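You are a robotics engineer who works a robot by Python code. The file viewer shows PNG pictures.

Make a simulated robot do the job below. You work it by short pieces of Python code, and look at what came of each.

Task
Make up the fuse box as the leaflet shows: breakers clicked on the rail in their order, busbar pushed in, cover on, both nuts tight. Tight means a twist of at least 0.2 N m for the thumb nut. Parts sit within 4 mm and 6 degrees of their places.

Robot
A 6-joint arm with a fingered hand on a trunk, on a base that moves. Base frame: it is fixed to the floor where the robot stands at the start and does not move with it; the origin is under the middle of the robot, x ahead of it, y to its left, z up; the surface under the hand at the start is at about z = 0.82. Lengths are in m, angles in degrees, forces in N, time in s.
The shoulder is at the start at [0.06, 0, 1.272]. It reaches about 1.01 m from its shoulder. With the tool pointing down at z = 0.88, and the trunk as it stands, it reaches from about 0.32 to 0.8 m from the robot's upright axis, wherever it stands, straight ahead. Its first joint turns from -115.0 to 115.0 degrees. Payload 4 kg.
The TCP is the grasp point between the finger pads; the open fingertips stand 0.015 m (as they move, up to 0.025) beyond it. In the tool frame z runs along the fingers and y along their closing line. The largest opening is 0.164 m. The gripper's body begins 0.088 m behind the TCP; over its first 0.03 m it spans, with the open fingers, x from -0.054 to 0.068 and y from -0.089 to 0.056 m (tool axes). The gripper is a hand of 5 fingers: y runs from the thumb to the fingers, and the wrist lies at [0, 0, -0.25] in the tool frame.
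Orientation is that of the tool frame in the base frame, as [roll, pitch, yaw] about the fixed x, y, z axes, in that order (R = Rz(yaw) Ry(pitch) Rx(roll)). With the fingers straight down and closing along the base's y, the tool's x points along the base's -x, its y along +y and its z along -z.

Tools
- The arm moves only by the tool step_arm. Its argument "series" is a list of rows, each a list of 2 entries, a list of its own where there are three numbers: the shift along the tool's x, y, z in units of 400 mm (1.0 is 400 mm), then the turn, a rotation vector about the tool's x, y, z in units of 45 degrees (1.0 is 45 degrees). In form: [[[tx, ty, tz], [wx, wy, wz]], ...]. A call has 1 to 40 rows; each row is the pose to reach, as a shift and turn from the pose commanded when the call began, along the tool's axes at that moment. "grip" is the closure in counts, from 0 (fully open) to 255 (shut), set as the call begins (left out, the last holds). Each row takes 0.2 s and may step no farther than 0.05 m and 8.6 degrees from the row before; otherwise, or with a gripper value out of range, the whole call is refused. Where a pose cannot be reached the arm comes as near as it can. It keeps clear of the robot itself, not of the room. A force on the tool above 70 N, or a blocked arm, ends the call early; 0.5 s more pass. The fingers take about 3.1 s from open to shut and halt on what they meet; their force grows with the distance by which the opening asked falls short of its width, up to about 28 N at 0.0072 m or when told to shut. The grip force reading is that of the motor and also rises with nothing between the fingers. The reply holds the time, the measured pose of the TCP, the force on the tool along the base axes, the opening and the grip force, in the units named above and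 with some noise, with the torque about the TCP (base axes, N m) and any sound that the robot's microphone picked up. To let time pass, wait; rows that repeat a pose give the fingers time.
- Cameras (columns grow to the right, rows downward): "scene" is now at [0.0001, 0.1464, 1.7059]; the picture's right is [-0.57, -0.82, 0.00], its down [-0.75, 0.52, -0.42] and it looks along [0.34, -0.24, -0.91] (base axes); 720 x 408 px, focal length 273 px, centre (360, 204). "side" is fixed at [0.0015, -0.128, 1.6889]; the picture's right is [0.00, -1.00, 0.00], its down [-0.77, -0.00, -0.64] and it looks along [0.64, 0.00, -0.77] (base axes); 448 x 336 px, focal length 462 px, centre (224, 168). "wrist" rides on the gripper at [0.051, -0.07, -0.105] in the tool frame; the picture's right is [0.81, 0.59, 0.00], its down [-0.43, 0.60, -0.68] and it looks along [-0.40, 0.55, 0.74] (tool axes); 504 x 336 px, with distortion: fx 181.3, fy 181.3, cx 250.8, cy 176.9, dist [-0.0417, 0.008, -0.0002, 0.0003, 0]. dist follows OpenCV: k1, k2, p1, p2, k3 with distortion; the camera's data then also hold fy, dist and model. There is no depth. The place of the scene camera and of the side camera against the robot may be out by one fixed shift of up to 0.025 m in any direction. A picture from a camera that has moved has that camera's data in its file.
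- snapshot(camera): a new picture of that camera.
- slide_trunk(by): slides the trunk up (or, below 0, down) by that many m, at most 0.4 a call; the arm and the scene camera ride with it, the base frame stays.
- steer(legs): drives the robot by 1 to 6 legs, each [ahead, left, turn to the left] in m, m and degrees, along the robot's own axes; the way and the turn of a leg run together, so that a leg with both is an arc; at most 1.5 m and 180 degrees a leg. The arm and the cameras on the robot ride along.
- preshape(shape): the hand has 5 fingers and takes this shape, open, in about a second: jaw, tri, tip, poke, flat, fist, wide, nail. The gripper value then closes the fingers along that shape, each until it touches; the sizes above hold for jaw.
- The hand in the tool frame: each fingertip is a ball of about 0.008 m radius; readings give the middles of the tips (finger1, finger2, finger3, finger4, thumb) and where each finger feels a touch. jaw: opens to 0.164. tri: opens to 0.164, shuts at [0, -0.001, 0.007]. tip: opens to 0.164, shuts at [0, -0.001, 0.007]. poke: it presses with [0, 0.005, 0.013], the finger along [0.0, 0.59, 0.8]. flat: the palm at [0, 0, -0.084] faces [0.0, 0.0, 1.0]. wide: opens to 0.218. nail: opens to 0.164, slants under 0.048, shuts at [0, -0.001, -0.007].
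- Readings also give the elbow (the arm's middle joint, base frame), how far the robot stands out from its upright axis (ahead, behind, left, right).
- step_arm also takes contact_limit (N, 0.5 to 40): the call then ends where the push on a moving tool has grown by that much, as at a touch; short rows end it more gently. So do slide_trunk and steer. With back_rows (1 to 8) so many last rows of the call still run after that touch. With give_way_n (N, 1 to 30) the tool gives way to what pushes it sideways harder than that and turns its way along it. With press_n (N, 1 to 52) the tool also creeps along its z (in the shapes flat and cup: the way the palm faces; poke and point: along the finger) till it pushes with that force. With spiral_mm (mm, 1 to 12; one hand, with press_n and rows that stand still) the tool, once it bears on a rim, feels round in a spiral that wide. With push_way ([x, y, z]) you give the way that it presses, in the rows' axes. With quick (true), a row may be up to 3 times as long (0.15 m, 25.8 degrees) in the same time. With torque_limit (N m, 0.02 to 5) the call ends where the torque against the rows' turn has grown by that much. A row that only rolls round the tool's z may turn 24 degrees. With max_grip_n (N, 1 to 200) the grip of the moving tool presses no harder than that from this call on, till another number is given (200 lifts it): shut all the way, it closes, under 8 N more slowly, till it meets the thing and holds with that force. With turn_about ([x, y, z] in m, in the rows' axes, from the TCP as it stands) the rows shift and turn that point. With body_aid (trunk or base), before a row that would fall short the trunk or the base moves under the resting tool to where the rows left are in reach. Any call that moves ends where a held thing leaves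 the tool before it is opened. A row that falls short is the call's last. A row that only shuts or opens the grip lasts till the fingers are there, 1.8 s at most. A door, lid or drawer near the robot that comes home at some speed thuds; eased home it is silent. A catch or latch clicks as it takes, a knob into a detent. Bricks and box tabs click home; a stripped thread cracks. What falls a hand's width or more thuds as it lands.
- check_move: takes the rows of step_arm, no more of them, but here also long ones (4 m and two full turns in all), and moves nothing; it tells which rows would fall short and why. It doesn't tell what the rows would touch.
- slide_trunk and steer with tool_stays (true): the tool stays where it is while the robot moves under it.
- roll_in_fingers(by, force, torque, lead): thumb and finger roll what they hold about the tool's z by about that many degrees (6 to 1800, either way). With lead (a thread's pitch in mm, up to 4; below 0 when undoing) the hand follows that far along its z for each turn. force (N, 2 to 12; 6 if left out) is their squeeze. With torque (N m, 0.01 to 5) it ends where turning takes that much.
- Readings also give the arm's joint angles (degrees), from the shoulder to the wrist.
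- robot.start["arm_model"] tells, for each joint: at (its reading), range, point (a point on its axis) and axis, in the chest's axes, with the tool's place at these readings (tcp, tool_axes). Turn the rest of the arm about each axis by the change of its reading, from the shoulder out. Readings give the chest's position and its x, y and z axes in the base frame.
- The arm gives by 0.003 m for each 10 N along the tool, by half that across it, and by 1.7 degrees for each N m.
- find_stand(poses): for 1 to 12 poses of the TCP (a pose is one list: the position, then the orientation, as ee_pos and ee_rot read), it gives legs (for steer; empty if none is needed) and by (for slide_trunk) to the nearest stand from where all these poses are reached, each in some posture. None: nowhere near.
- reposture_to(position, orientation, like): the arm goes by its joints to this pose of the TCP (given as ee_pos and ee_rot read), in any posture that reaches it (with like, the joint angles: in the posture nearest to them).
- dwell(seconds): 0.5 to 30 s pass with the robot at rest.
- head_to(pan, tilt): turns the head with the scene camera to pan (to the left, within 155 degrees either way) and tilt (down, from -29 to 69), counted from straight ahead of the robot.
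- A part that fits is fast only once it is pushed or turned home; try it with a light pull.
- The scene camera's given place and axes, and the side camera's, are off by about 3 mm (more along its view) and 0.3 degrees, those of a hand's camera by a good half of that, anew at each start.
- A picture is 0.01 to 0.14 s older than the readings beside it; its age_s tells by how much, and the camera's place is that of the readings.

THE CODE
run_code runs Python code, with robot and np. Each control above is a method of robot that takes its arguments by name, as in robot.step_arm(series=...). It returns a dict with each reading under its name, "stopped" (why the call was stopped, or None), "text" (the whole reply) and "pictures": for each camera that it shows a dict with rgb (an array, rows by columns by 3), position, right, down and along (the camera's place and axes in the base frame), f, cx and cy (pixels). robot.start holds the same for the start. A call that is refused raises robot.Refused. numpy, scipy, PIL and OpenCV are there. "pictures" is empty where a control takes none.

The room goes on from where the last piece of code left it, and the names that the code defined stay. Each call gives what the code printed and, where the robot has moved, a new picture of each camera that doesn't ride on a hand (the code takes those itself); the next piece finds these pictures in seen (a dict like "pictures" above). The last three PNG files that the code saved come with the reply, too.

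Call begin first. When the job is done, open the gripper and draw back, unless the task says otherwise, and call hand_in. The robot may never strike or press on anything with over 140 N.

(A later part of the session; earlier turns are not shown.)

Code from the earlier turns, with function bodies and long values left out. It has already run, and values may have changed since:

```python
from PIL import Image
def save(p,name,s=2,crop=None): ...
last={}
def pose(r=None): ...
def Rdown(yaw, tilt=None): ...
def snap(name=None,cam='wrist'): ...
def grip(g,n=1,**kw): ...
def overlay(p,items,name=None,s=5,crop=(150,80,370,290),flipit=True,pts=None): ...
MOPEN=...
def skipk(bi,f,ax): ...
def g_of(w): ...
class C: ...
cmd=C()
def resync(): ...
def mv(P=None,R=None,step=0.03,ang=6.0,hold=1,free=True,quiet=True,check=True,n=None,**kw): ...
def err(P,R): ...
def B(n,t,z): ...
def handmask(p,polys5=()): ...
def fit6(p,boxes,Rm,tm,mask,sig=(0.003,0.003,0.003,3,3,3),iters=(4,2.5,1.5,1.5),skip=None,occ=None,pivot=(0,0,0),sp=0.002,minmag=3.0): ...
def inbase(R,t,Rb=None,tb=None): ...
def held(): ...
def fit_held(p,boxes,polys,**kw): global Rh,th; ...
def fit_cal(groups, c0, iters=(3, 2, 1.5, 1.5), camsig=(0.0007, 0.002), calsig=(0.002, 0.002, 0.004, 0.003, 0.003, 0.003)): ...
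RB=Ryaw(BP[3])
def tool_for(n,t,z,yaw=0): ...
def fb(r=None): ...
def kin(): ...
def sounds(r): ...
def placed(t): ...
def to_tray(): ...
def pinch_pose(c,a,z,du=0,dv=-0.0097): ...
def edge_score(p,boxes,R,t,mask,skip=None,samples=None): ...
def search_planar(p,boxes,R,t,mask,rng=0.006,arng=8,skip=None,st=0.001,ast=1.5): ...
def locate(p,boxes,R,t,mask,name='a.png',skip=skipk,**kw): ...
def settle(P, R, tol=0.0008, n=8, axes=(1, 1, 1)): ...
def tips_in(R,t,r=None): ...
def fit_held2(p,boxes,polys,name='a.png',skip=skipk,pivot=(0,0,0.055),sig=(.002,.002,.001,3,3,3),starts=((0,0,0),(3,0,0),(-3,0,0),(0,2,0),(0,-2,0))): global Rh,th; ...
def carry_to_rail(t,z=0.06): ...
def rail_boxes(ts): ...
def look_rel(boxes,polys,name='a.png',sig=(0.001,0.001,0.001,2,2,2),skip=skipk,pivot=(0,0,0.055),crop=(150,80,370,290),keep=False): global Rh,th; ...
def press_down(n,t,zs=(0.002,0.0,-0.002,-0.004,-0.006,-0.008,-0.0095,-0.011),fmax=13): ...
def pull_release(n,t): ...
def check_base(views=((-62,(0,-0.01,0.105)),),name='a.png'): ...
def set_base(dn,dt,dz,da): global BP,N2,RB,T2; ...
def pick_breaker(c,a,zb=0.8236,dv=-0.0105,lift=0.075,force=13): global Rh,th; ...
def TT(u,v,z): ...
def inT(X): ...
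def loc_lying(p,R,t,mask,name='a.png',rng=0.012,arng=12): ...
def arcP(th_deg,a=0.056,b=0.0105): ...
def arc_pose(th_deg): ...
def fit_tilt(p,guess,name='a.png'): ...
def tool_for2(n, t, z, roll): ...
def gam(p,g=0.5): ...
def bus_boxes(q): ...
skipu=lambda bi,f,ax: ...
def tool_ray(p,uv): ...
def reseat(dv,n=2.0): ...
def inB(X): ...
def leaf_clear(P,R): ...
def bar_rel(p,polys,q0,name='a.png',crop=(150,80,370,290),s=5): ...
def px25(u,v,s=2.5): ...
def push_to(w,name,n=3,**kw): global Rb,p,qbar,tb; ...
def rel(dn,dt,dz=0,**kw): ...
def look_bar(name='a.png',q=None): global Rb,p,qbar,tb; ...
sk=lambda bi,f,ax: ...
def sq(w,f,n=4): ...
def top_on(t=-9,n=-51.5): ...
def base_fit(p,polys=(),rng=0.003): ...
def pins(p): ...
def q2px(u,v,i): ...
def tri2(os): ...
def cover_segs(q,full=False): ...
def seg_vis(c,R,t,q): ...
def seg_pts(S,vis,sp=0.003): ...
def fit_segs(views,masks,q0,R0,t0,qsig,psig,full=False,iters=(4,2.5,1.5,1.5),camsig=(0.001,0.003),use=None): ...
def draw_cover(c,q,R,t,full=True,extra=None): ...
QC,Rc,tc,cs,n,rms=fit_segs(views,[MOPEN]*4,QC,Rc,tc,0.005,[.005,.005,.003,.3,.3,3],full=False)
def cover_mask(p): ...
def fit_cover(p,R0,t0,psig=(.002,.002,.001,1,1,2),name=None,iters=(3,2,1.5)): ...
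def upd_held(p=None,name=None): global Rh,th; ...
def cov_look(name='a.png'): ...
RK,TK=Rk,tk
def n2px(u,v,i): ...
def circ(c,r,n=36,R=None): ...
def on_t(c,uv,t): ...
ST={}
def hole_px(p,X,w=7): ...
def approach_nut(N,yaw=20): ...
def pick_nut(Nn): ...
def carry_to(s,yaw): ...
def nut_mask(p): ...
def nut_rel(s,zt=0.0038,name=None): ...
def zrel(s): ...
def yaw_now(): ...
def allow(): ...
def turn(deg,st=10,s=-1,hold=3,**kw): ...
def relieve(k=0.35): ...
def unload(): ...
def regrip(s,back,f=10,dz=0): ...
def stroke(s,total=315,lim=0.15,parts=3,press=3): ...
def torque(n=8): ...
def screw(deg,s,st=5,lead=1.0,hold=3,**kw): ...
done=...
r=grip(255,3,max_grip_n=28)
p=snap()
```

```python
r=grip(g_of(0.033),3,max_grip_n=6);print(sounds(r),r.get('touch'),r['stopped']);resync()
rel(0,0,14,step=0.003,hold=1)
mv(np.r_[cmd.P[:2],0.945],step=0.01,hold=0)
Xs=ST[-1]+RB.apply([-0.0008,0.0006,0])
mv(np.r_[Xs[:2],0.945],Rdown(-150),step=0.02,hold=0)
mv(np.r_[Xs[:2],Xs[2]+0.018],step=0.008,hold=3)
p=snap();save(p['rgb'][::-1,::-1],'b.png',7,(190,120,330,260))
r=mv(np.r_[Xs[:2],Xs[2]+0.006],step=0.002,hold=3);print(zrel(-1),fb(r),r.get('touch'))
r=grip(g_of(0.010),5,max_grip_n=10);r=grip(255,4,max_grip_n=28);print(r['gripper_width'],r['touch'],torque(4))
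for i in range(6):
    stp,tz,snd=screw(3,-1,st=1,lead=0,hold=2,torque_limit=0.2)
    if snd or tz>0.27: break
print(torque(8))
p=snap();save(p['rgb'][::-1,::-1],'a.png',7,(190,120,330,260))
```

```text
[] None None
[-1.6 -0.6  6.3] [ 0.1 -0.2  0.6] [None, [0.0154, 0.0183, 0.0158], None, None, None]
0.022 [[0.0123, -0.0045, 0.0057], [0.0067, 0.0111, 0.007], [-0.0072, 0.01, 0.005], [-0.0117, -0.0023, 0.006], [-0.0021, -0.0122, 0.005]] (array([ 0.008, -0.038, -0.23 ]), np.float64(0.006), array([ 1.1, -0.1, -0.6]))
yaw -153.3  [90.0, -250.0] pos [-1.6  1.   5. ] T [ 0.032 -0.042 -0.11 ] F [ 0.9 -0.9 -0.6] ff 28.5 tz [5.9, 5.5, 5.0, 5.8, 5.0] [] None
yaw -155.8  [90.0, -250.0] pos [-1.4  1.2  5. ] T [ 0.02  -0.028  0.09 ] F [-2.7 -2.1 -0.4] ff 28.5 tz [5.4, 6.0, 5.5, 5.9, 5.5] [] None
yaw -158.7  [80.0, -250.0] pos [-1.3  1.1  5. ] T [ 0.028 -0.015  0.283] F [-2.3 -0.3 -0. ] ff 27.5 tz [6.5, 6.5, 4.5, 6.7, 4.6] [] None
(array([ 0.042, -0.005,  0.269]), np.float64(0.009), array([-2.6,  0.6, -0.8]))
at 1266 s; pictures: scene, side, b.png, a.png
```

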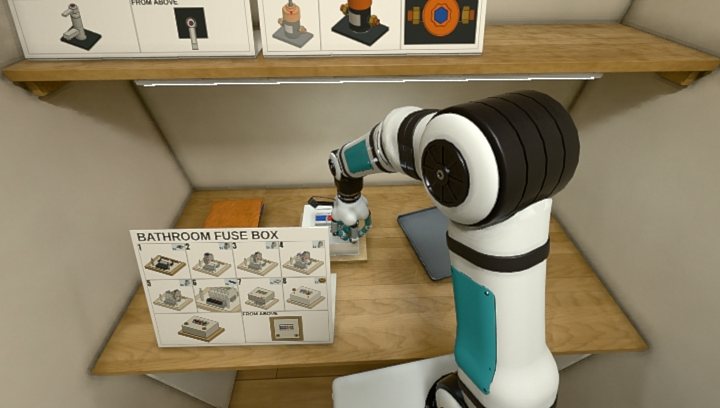

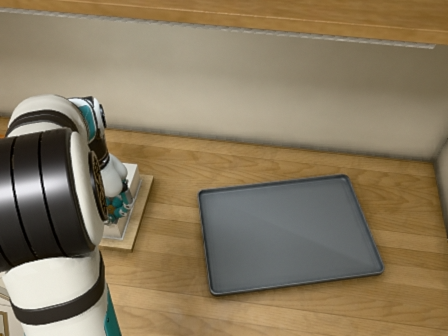

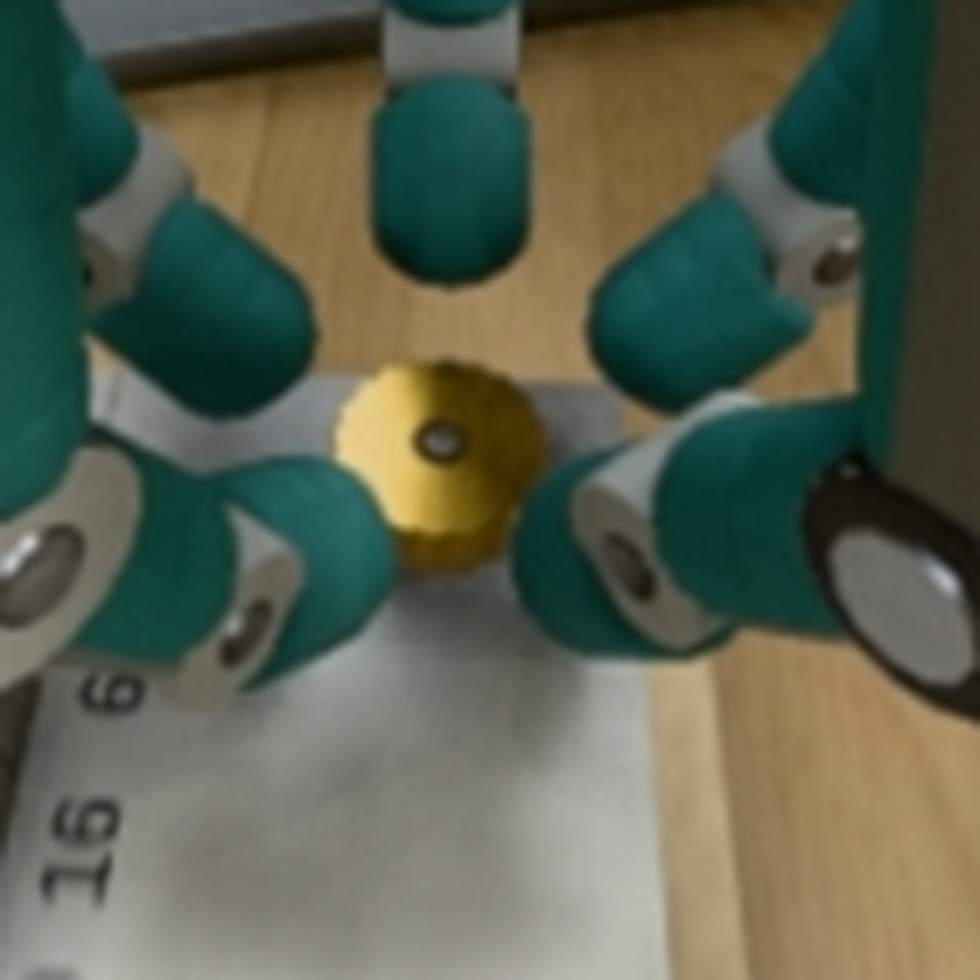

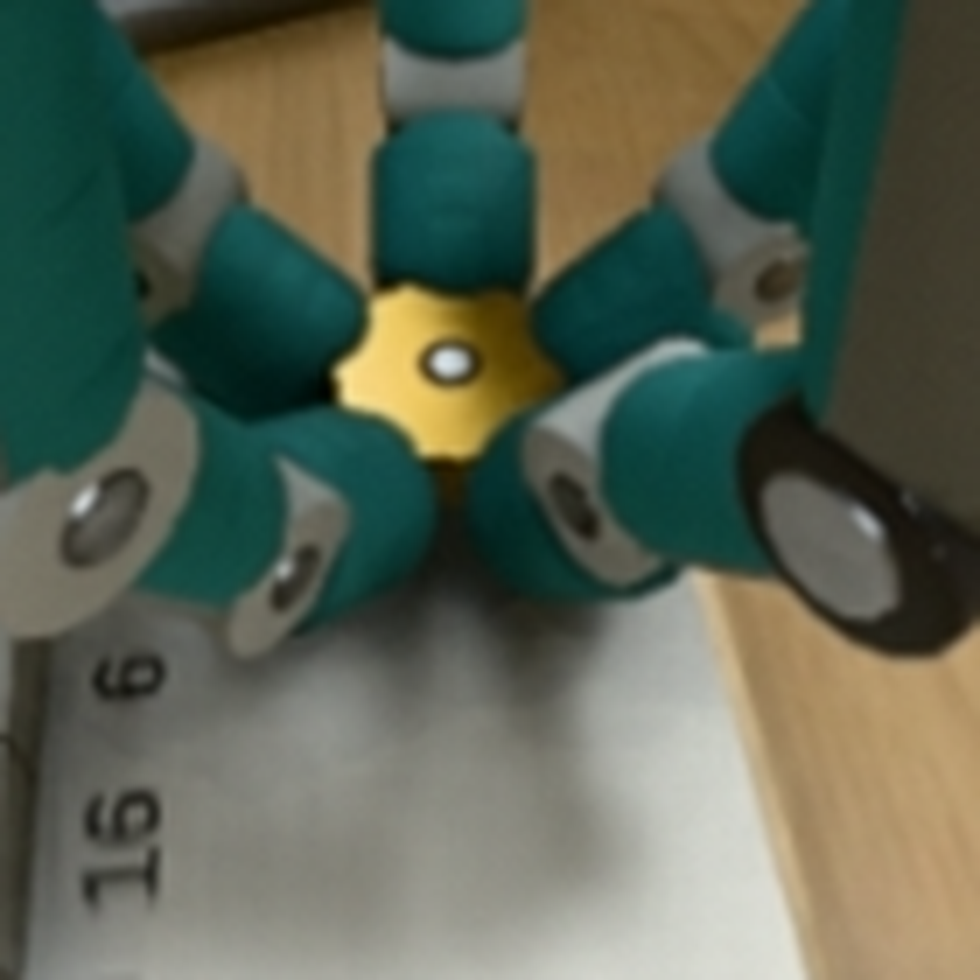

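```python
for i in range(4):
    stp,tz,snd=screw(4,-1,st=1,lead=0,hold=2,torque_limit=0.15)
    if snd or tz>0.325: break
print(torque(10),last['touch'])
```

```text
yaw -162.7  [80.0, -260.0] pos [-1.2  1.4  5.1] T [ 0.035 -0.012  0.303] F [ 0.8  0.4 -1.3] ff 27.7 tz [5.9, 6.5, 5.3, 6.1, 4.9] [] None
yaw -166.7  [80.0, -260.0] pos [-1.2  1.4  5.2] T [-0.015 -0.012  0.295] F [ 1.  -1.5 -3.7] ff 27.9 tz [6.3, 5.8, 5.4, 6.6, 5.1] [] None
yaw -170.5  [70.0, -260.0] pos [-1.2  1.2  5.1] T [ 0.045 -0.028  0.338] F [ 0.8  3.1 -1.6] ff 28.5 tz [5.6, 5.2, 4.8, 5.7, 4.5] [] None
(array([ 0.039, -0.011,  0.338]), np.float64(0.007), array([ 0.9,  3. , -1.1])) [[0.0121, -0.0037, 0.006], [0.0067, 0.0107, 0.0065], [-0.0069, 0.0095, 0.0046], [-0.0125, -0.0028, 0.0064], [0.0004, -0.0119, 0.005]]
at 1286 s; pictures: scene, side
```

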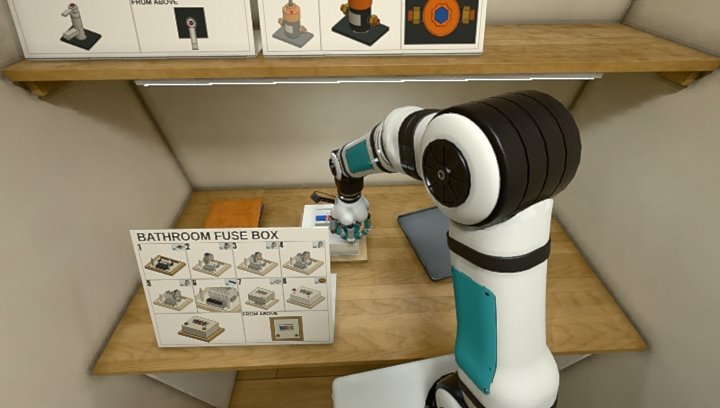

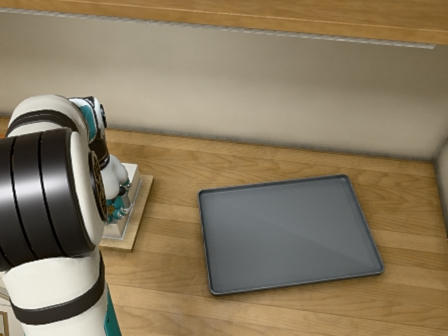

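```python
r=grip(g_of(0.033),3,max_grip_n=6);print(sounds(r),r.get('touch'),r['stopped']);resync()
rel(0,0,14,step=0.003,hold=1)
mv(np.r_[cmd.P[:2],0.955],step=0.01,hold=0)
mv(B(-0.02,0.02,0.128),Rdown(-150),hold=0);grip(0,2,max_grip_n=200)
fv=[]
for i,(yaw,d) in enumerate(((-150,(-0.02,0.02,0.128)),(-62,(-0.02,0.0,0.125)),(25,(-0.02,-0.02,0.128)))):
    mv(B(*d),Rdown(yaw),hold=3);fv.append(snap('z%d'%i))
q,Rk2,tk2,cs,n,rms=fit_segs(fv,[MOPEN]*3,QC,RK,TK,1e-6,[.003,.003,.003,.5,.5,1],use=range(4));print('cover',inbase(Rk2,tk2),n,rms)
ims=[]
for i in range(3):
    pts=[]
    for s in(1,-1): pts+=list(circ(Rk2.apply([-0.067,0.064*s,0.012])+tk2,0.013,20))
    ims.append(overlay(cs[i],[],None,s=3,crop=(140,130,390,336),pts=pts))
Image.fromarray(np.hstack(ims[::2])).save('a.png')
save(fv[1]['rgb'][::-1,::-1],'b.png',4.5,(130,120,380,336))
```

```text
[] None None
cover (array([ 0.9,  1.2, 48.2]), array([ 0.03,  0.13, -0.15])) [185, 172, 193] 0.3863801413948798
at 1303 s; pictures: scene, side, a.png, b.png
```

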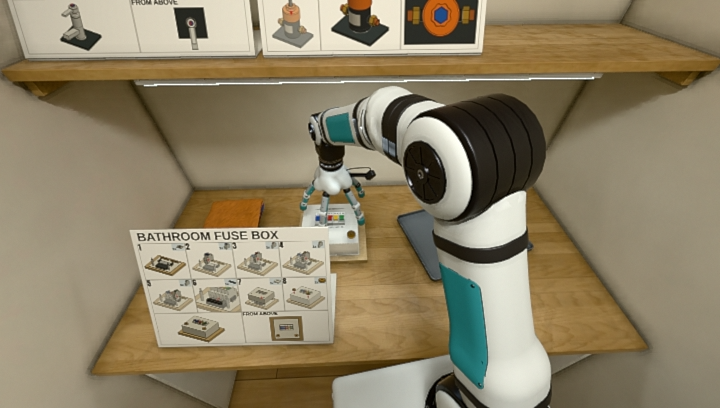

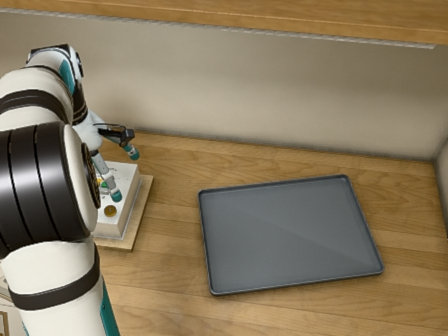

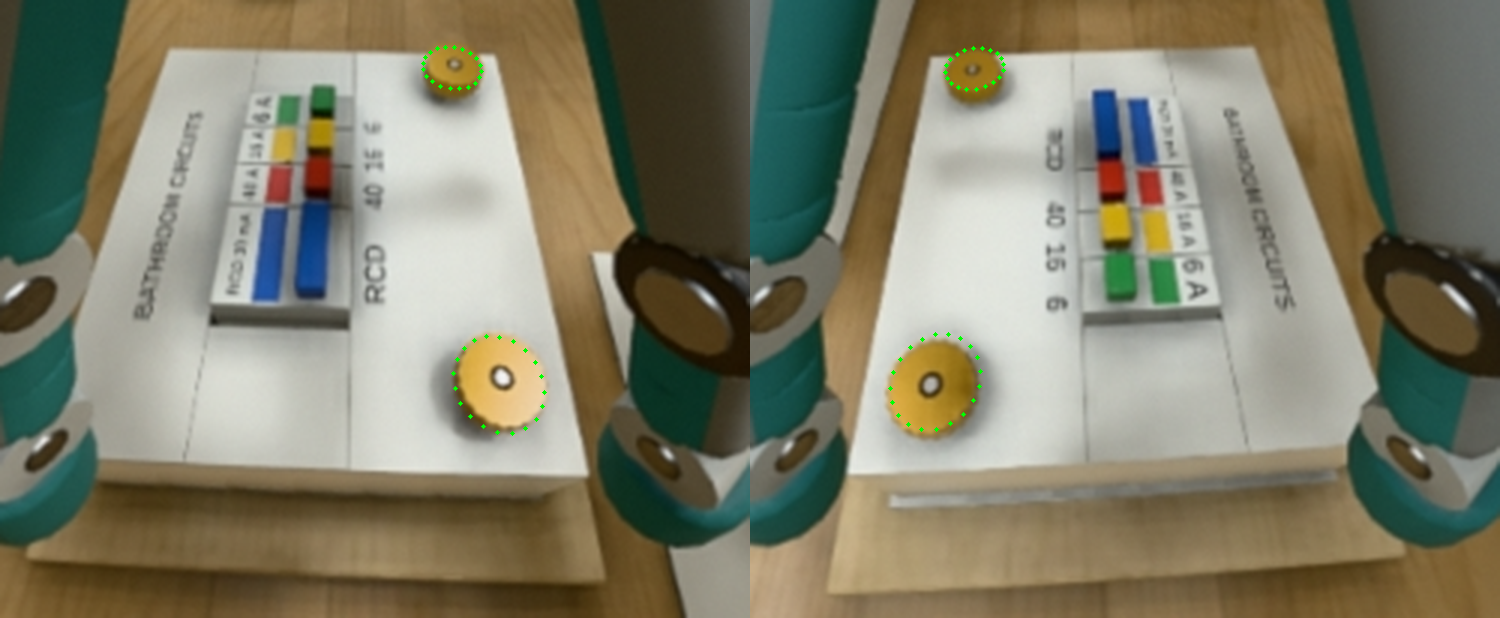

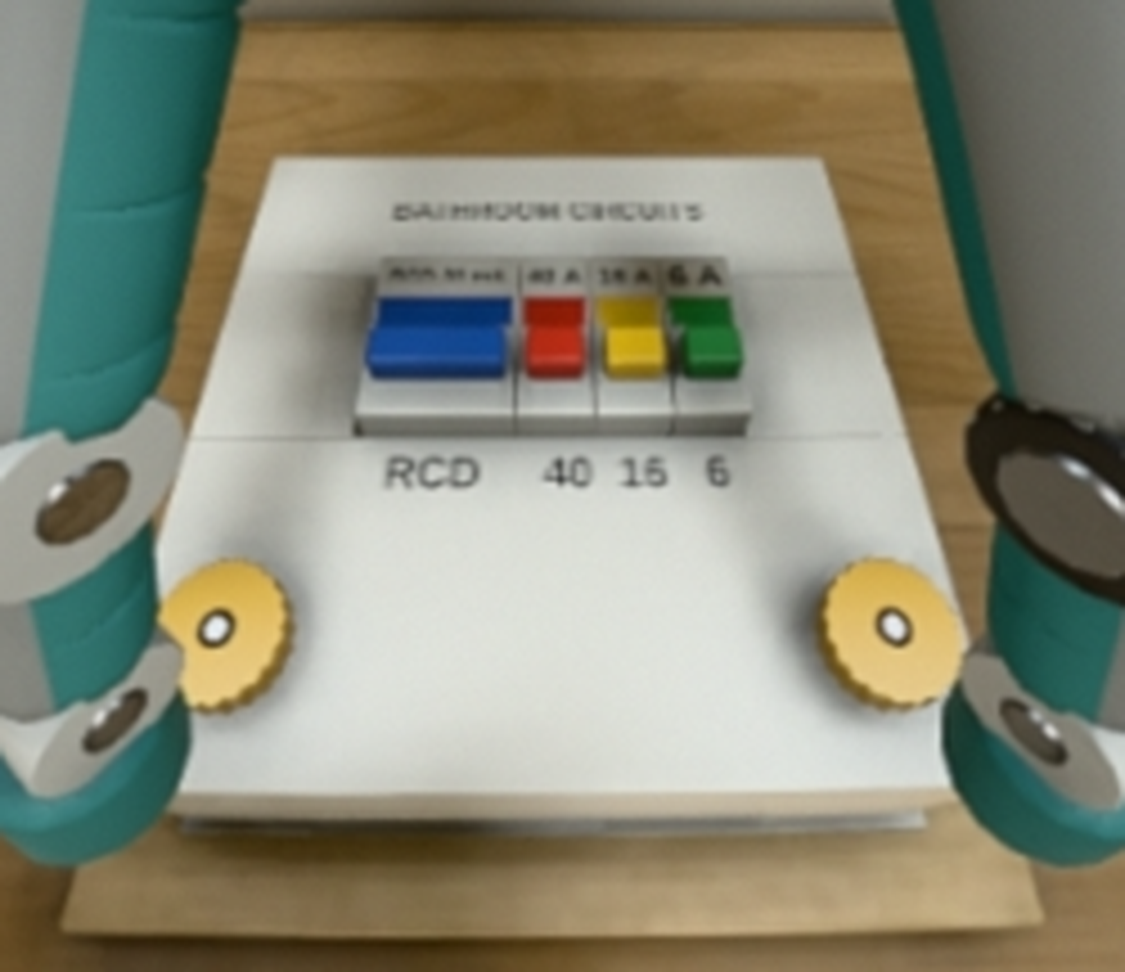

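```python
mv(B(-0.03,-0.22,0.125),step=0.025,hold=0)
mv([0.42,-0.20,1.02],Rdown(0),step=0.025,hold=3)
print(last['gripper_width'],last['ft_force'],pose()[0])
ps=snap(None,'side');save(ps['rgb'],'a.png',3)
ps=snap(None,'scene');save(ps['rgb'],'b.png',2)
```

```text
0.1637 [-0.4, 0.2, -0.7] [ 0.4207 -0.1999  1.0179]
at 1308 s; pictures: scene, side, a.png, b.png
```

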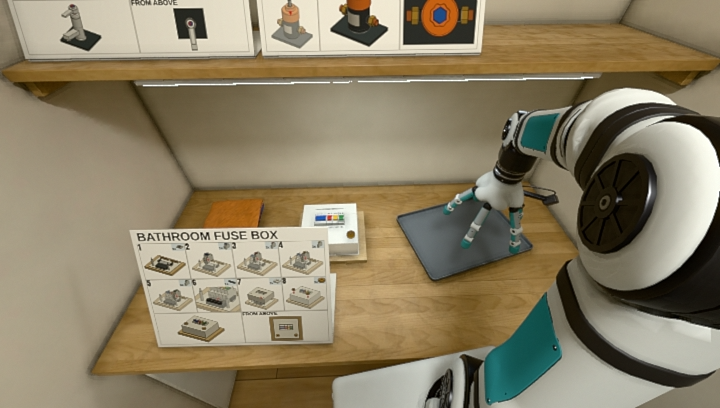

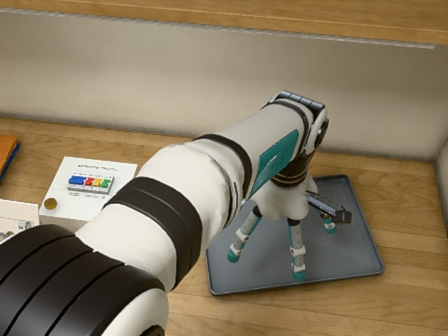

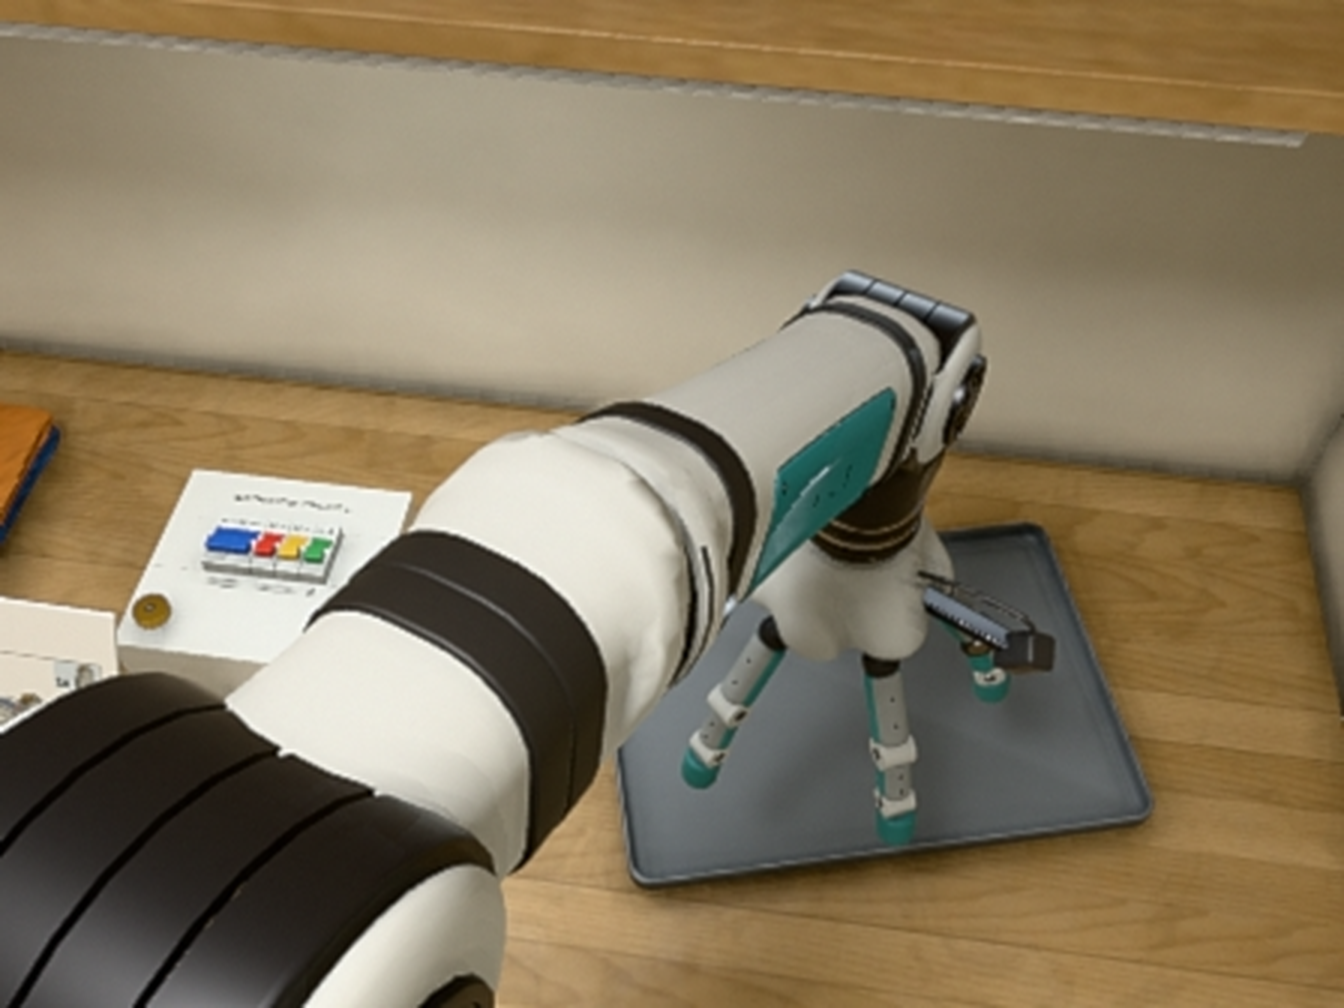

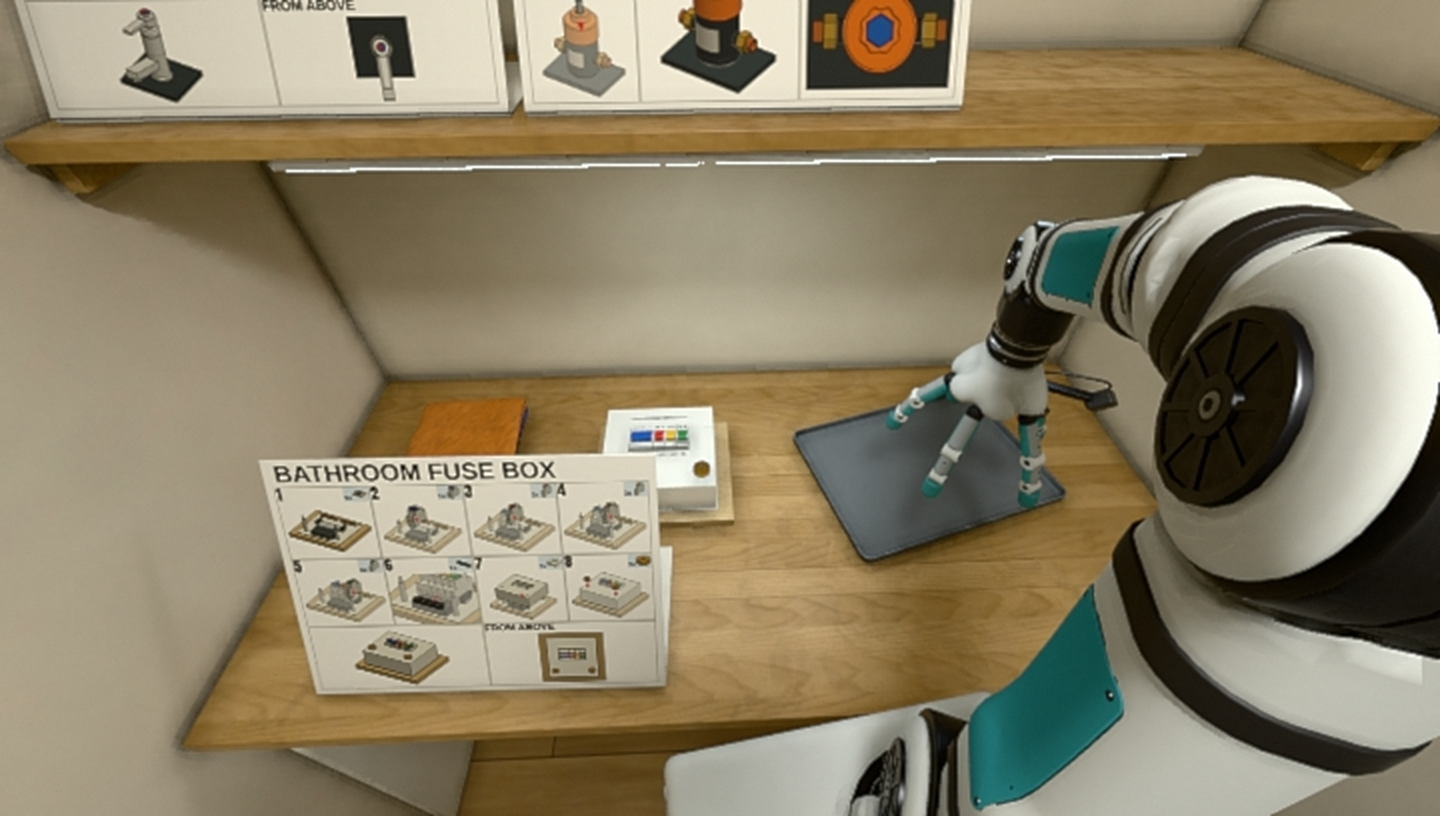

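Request:
hand_in()

```text
Handed in.
```

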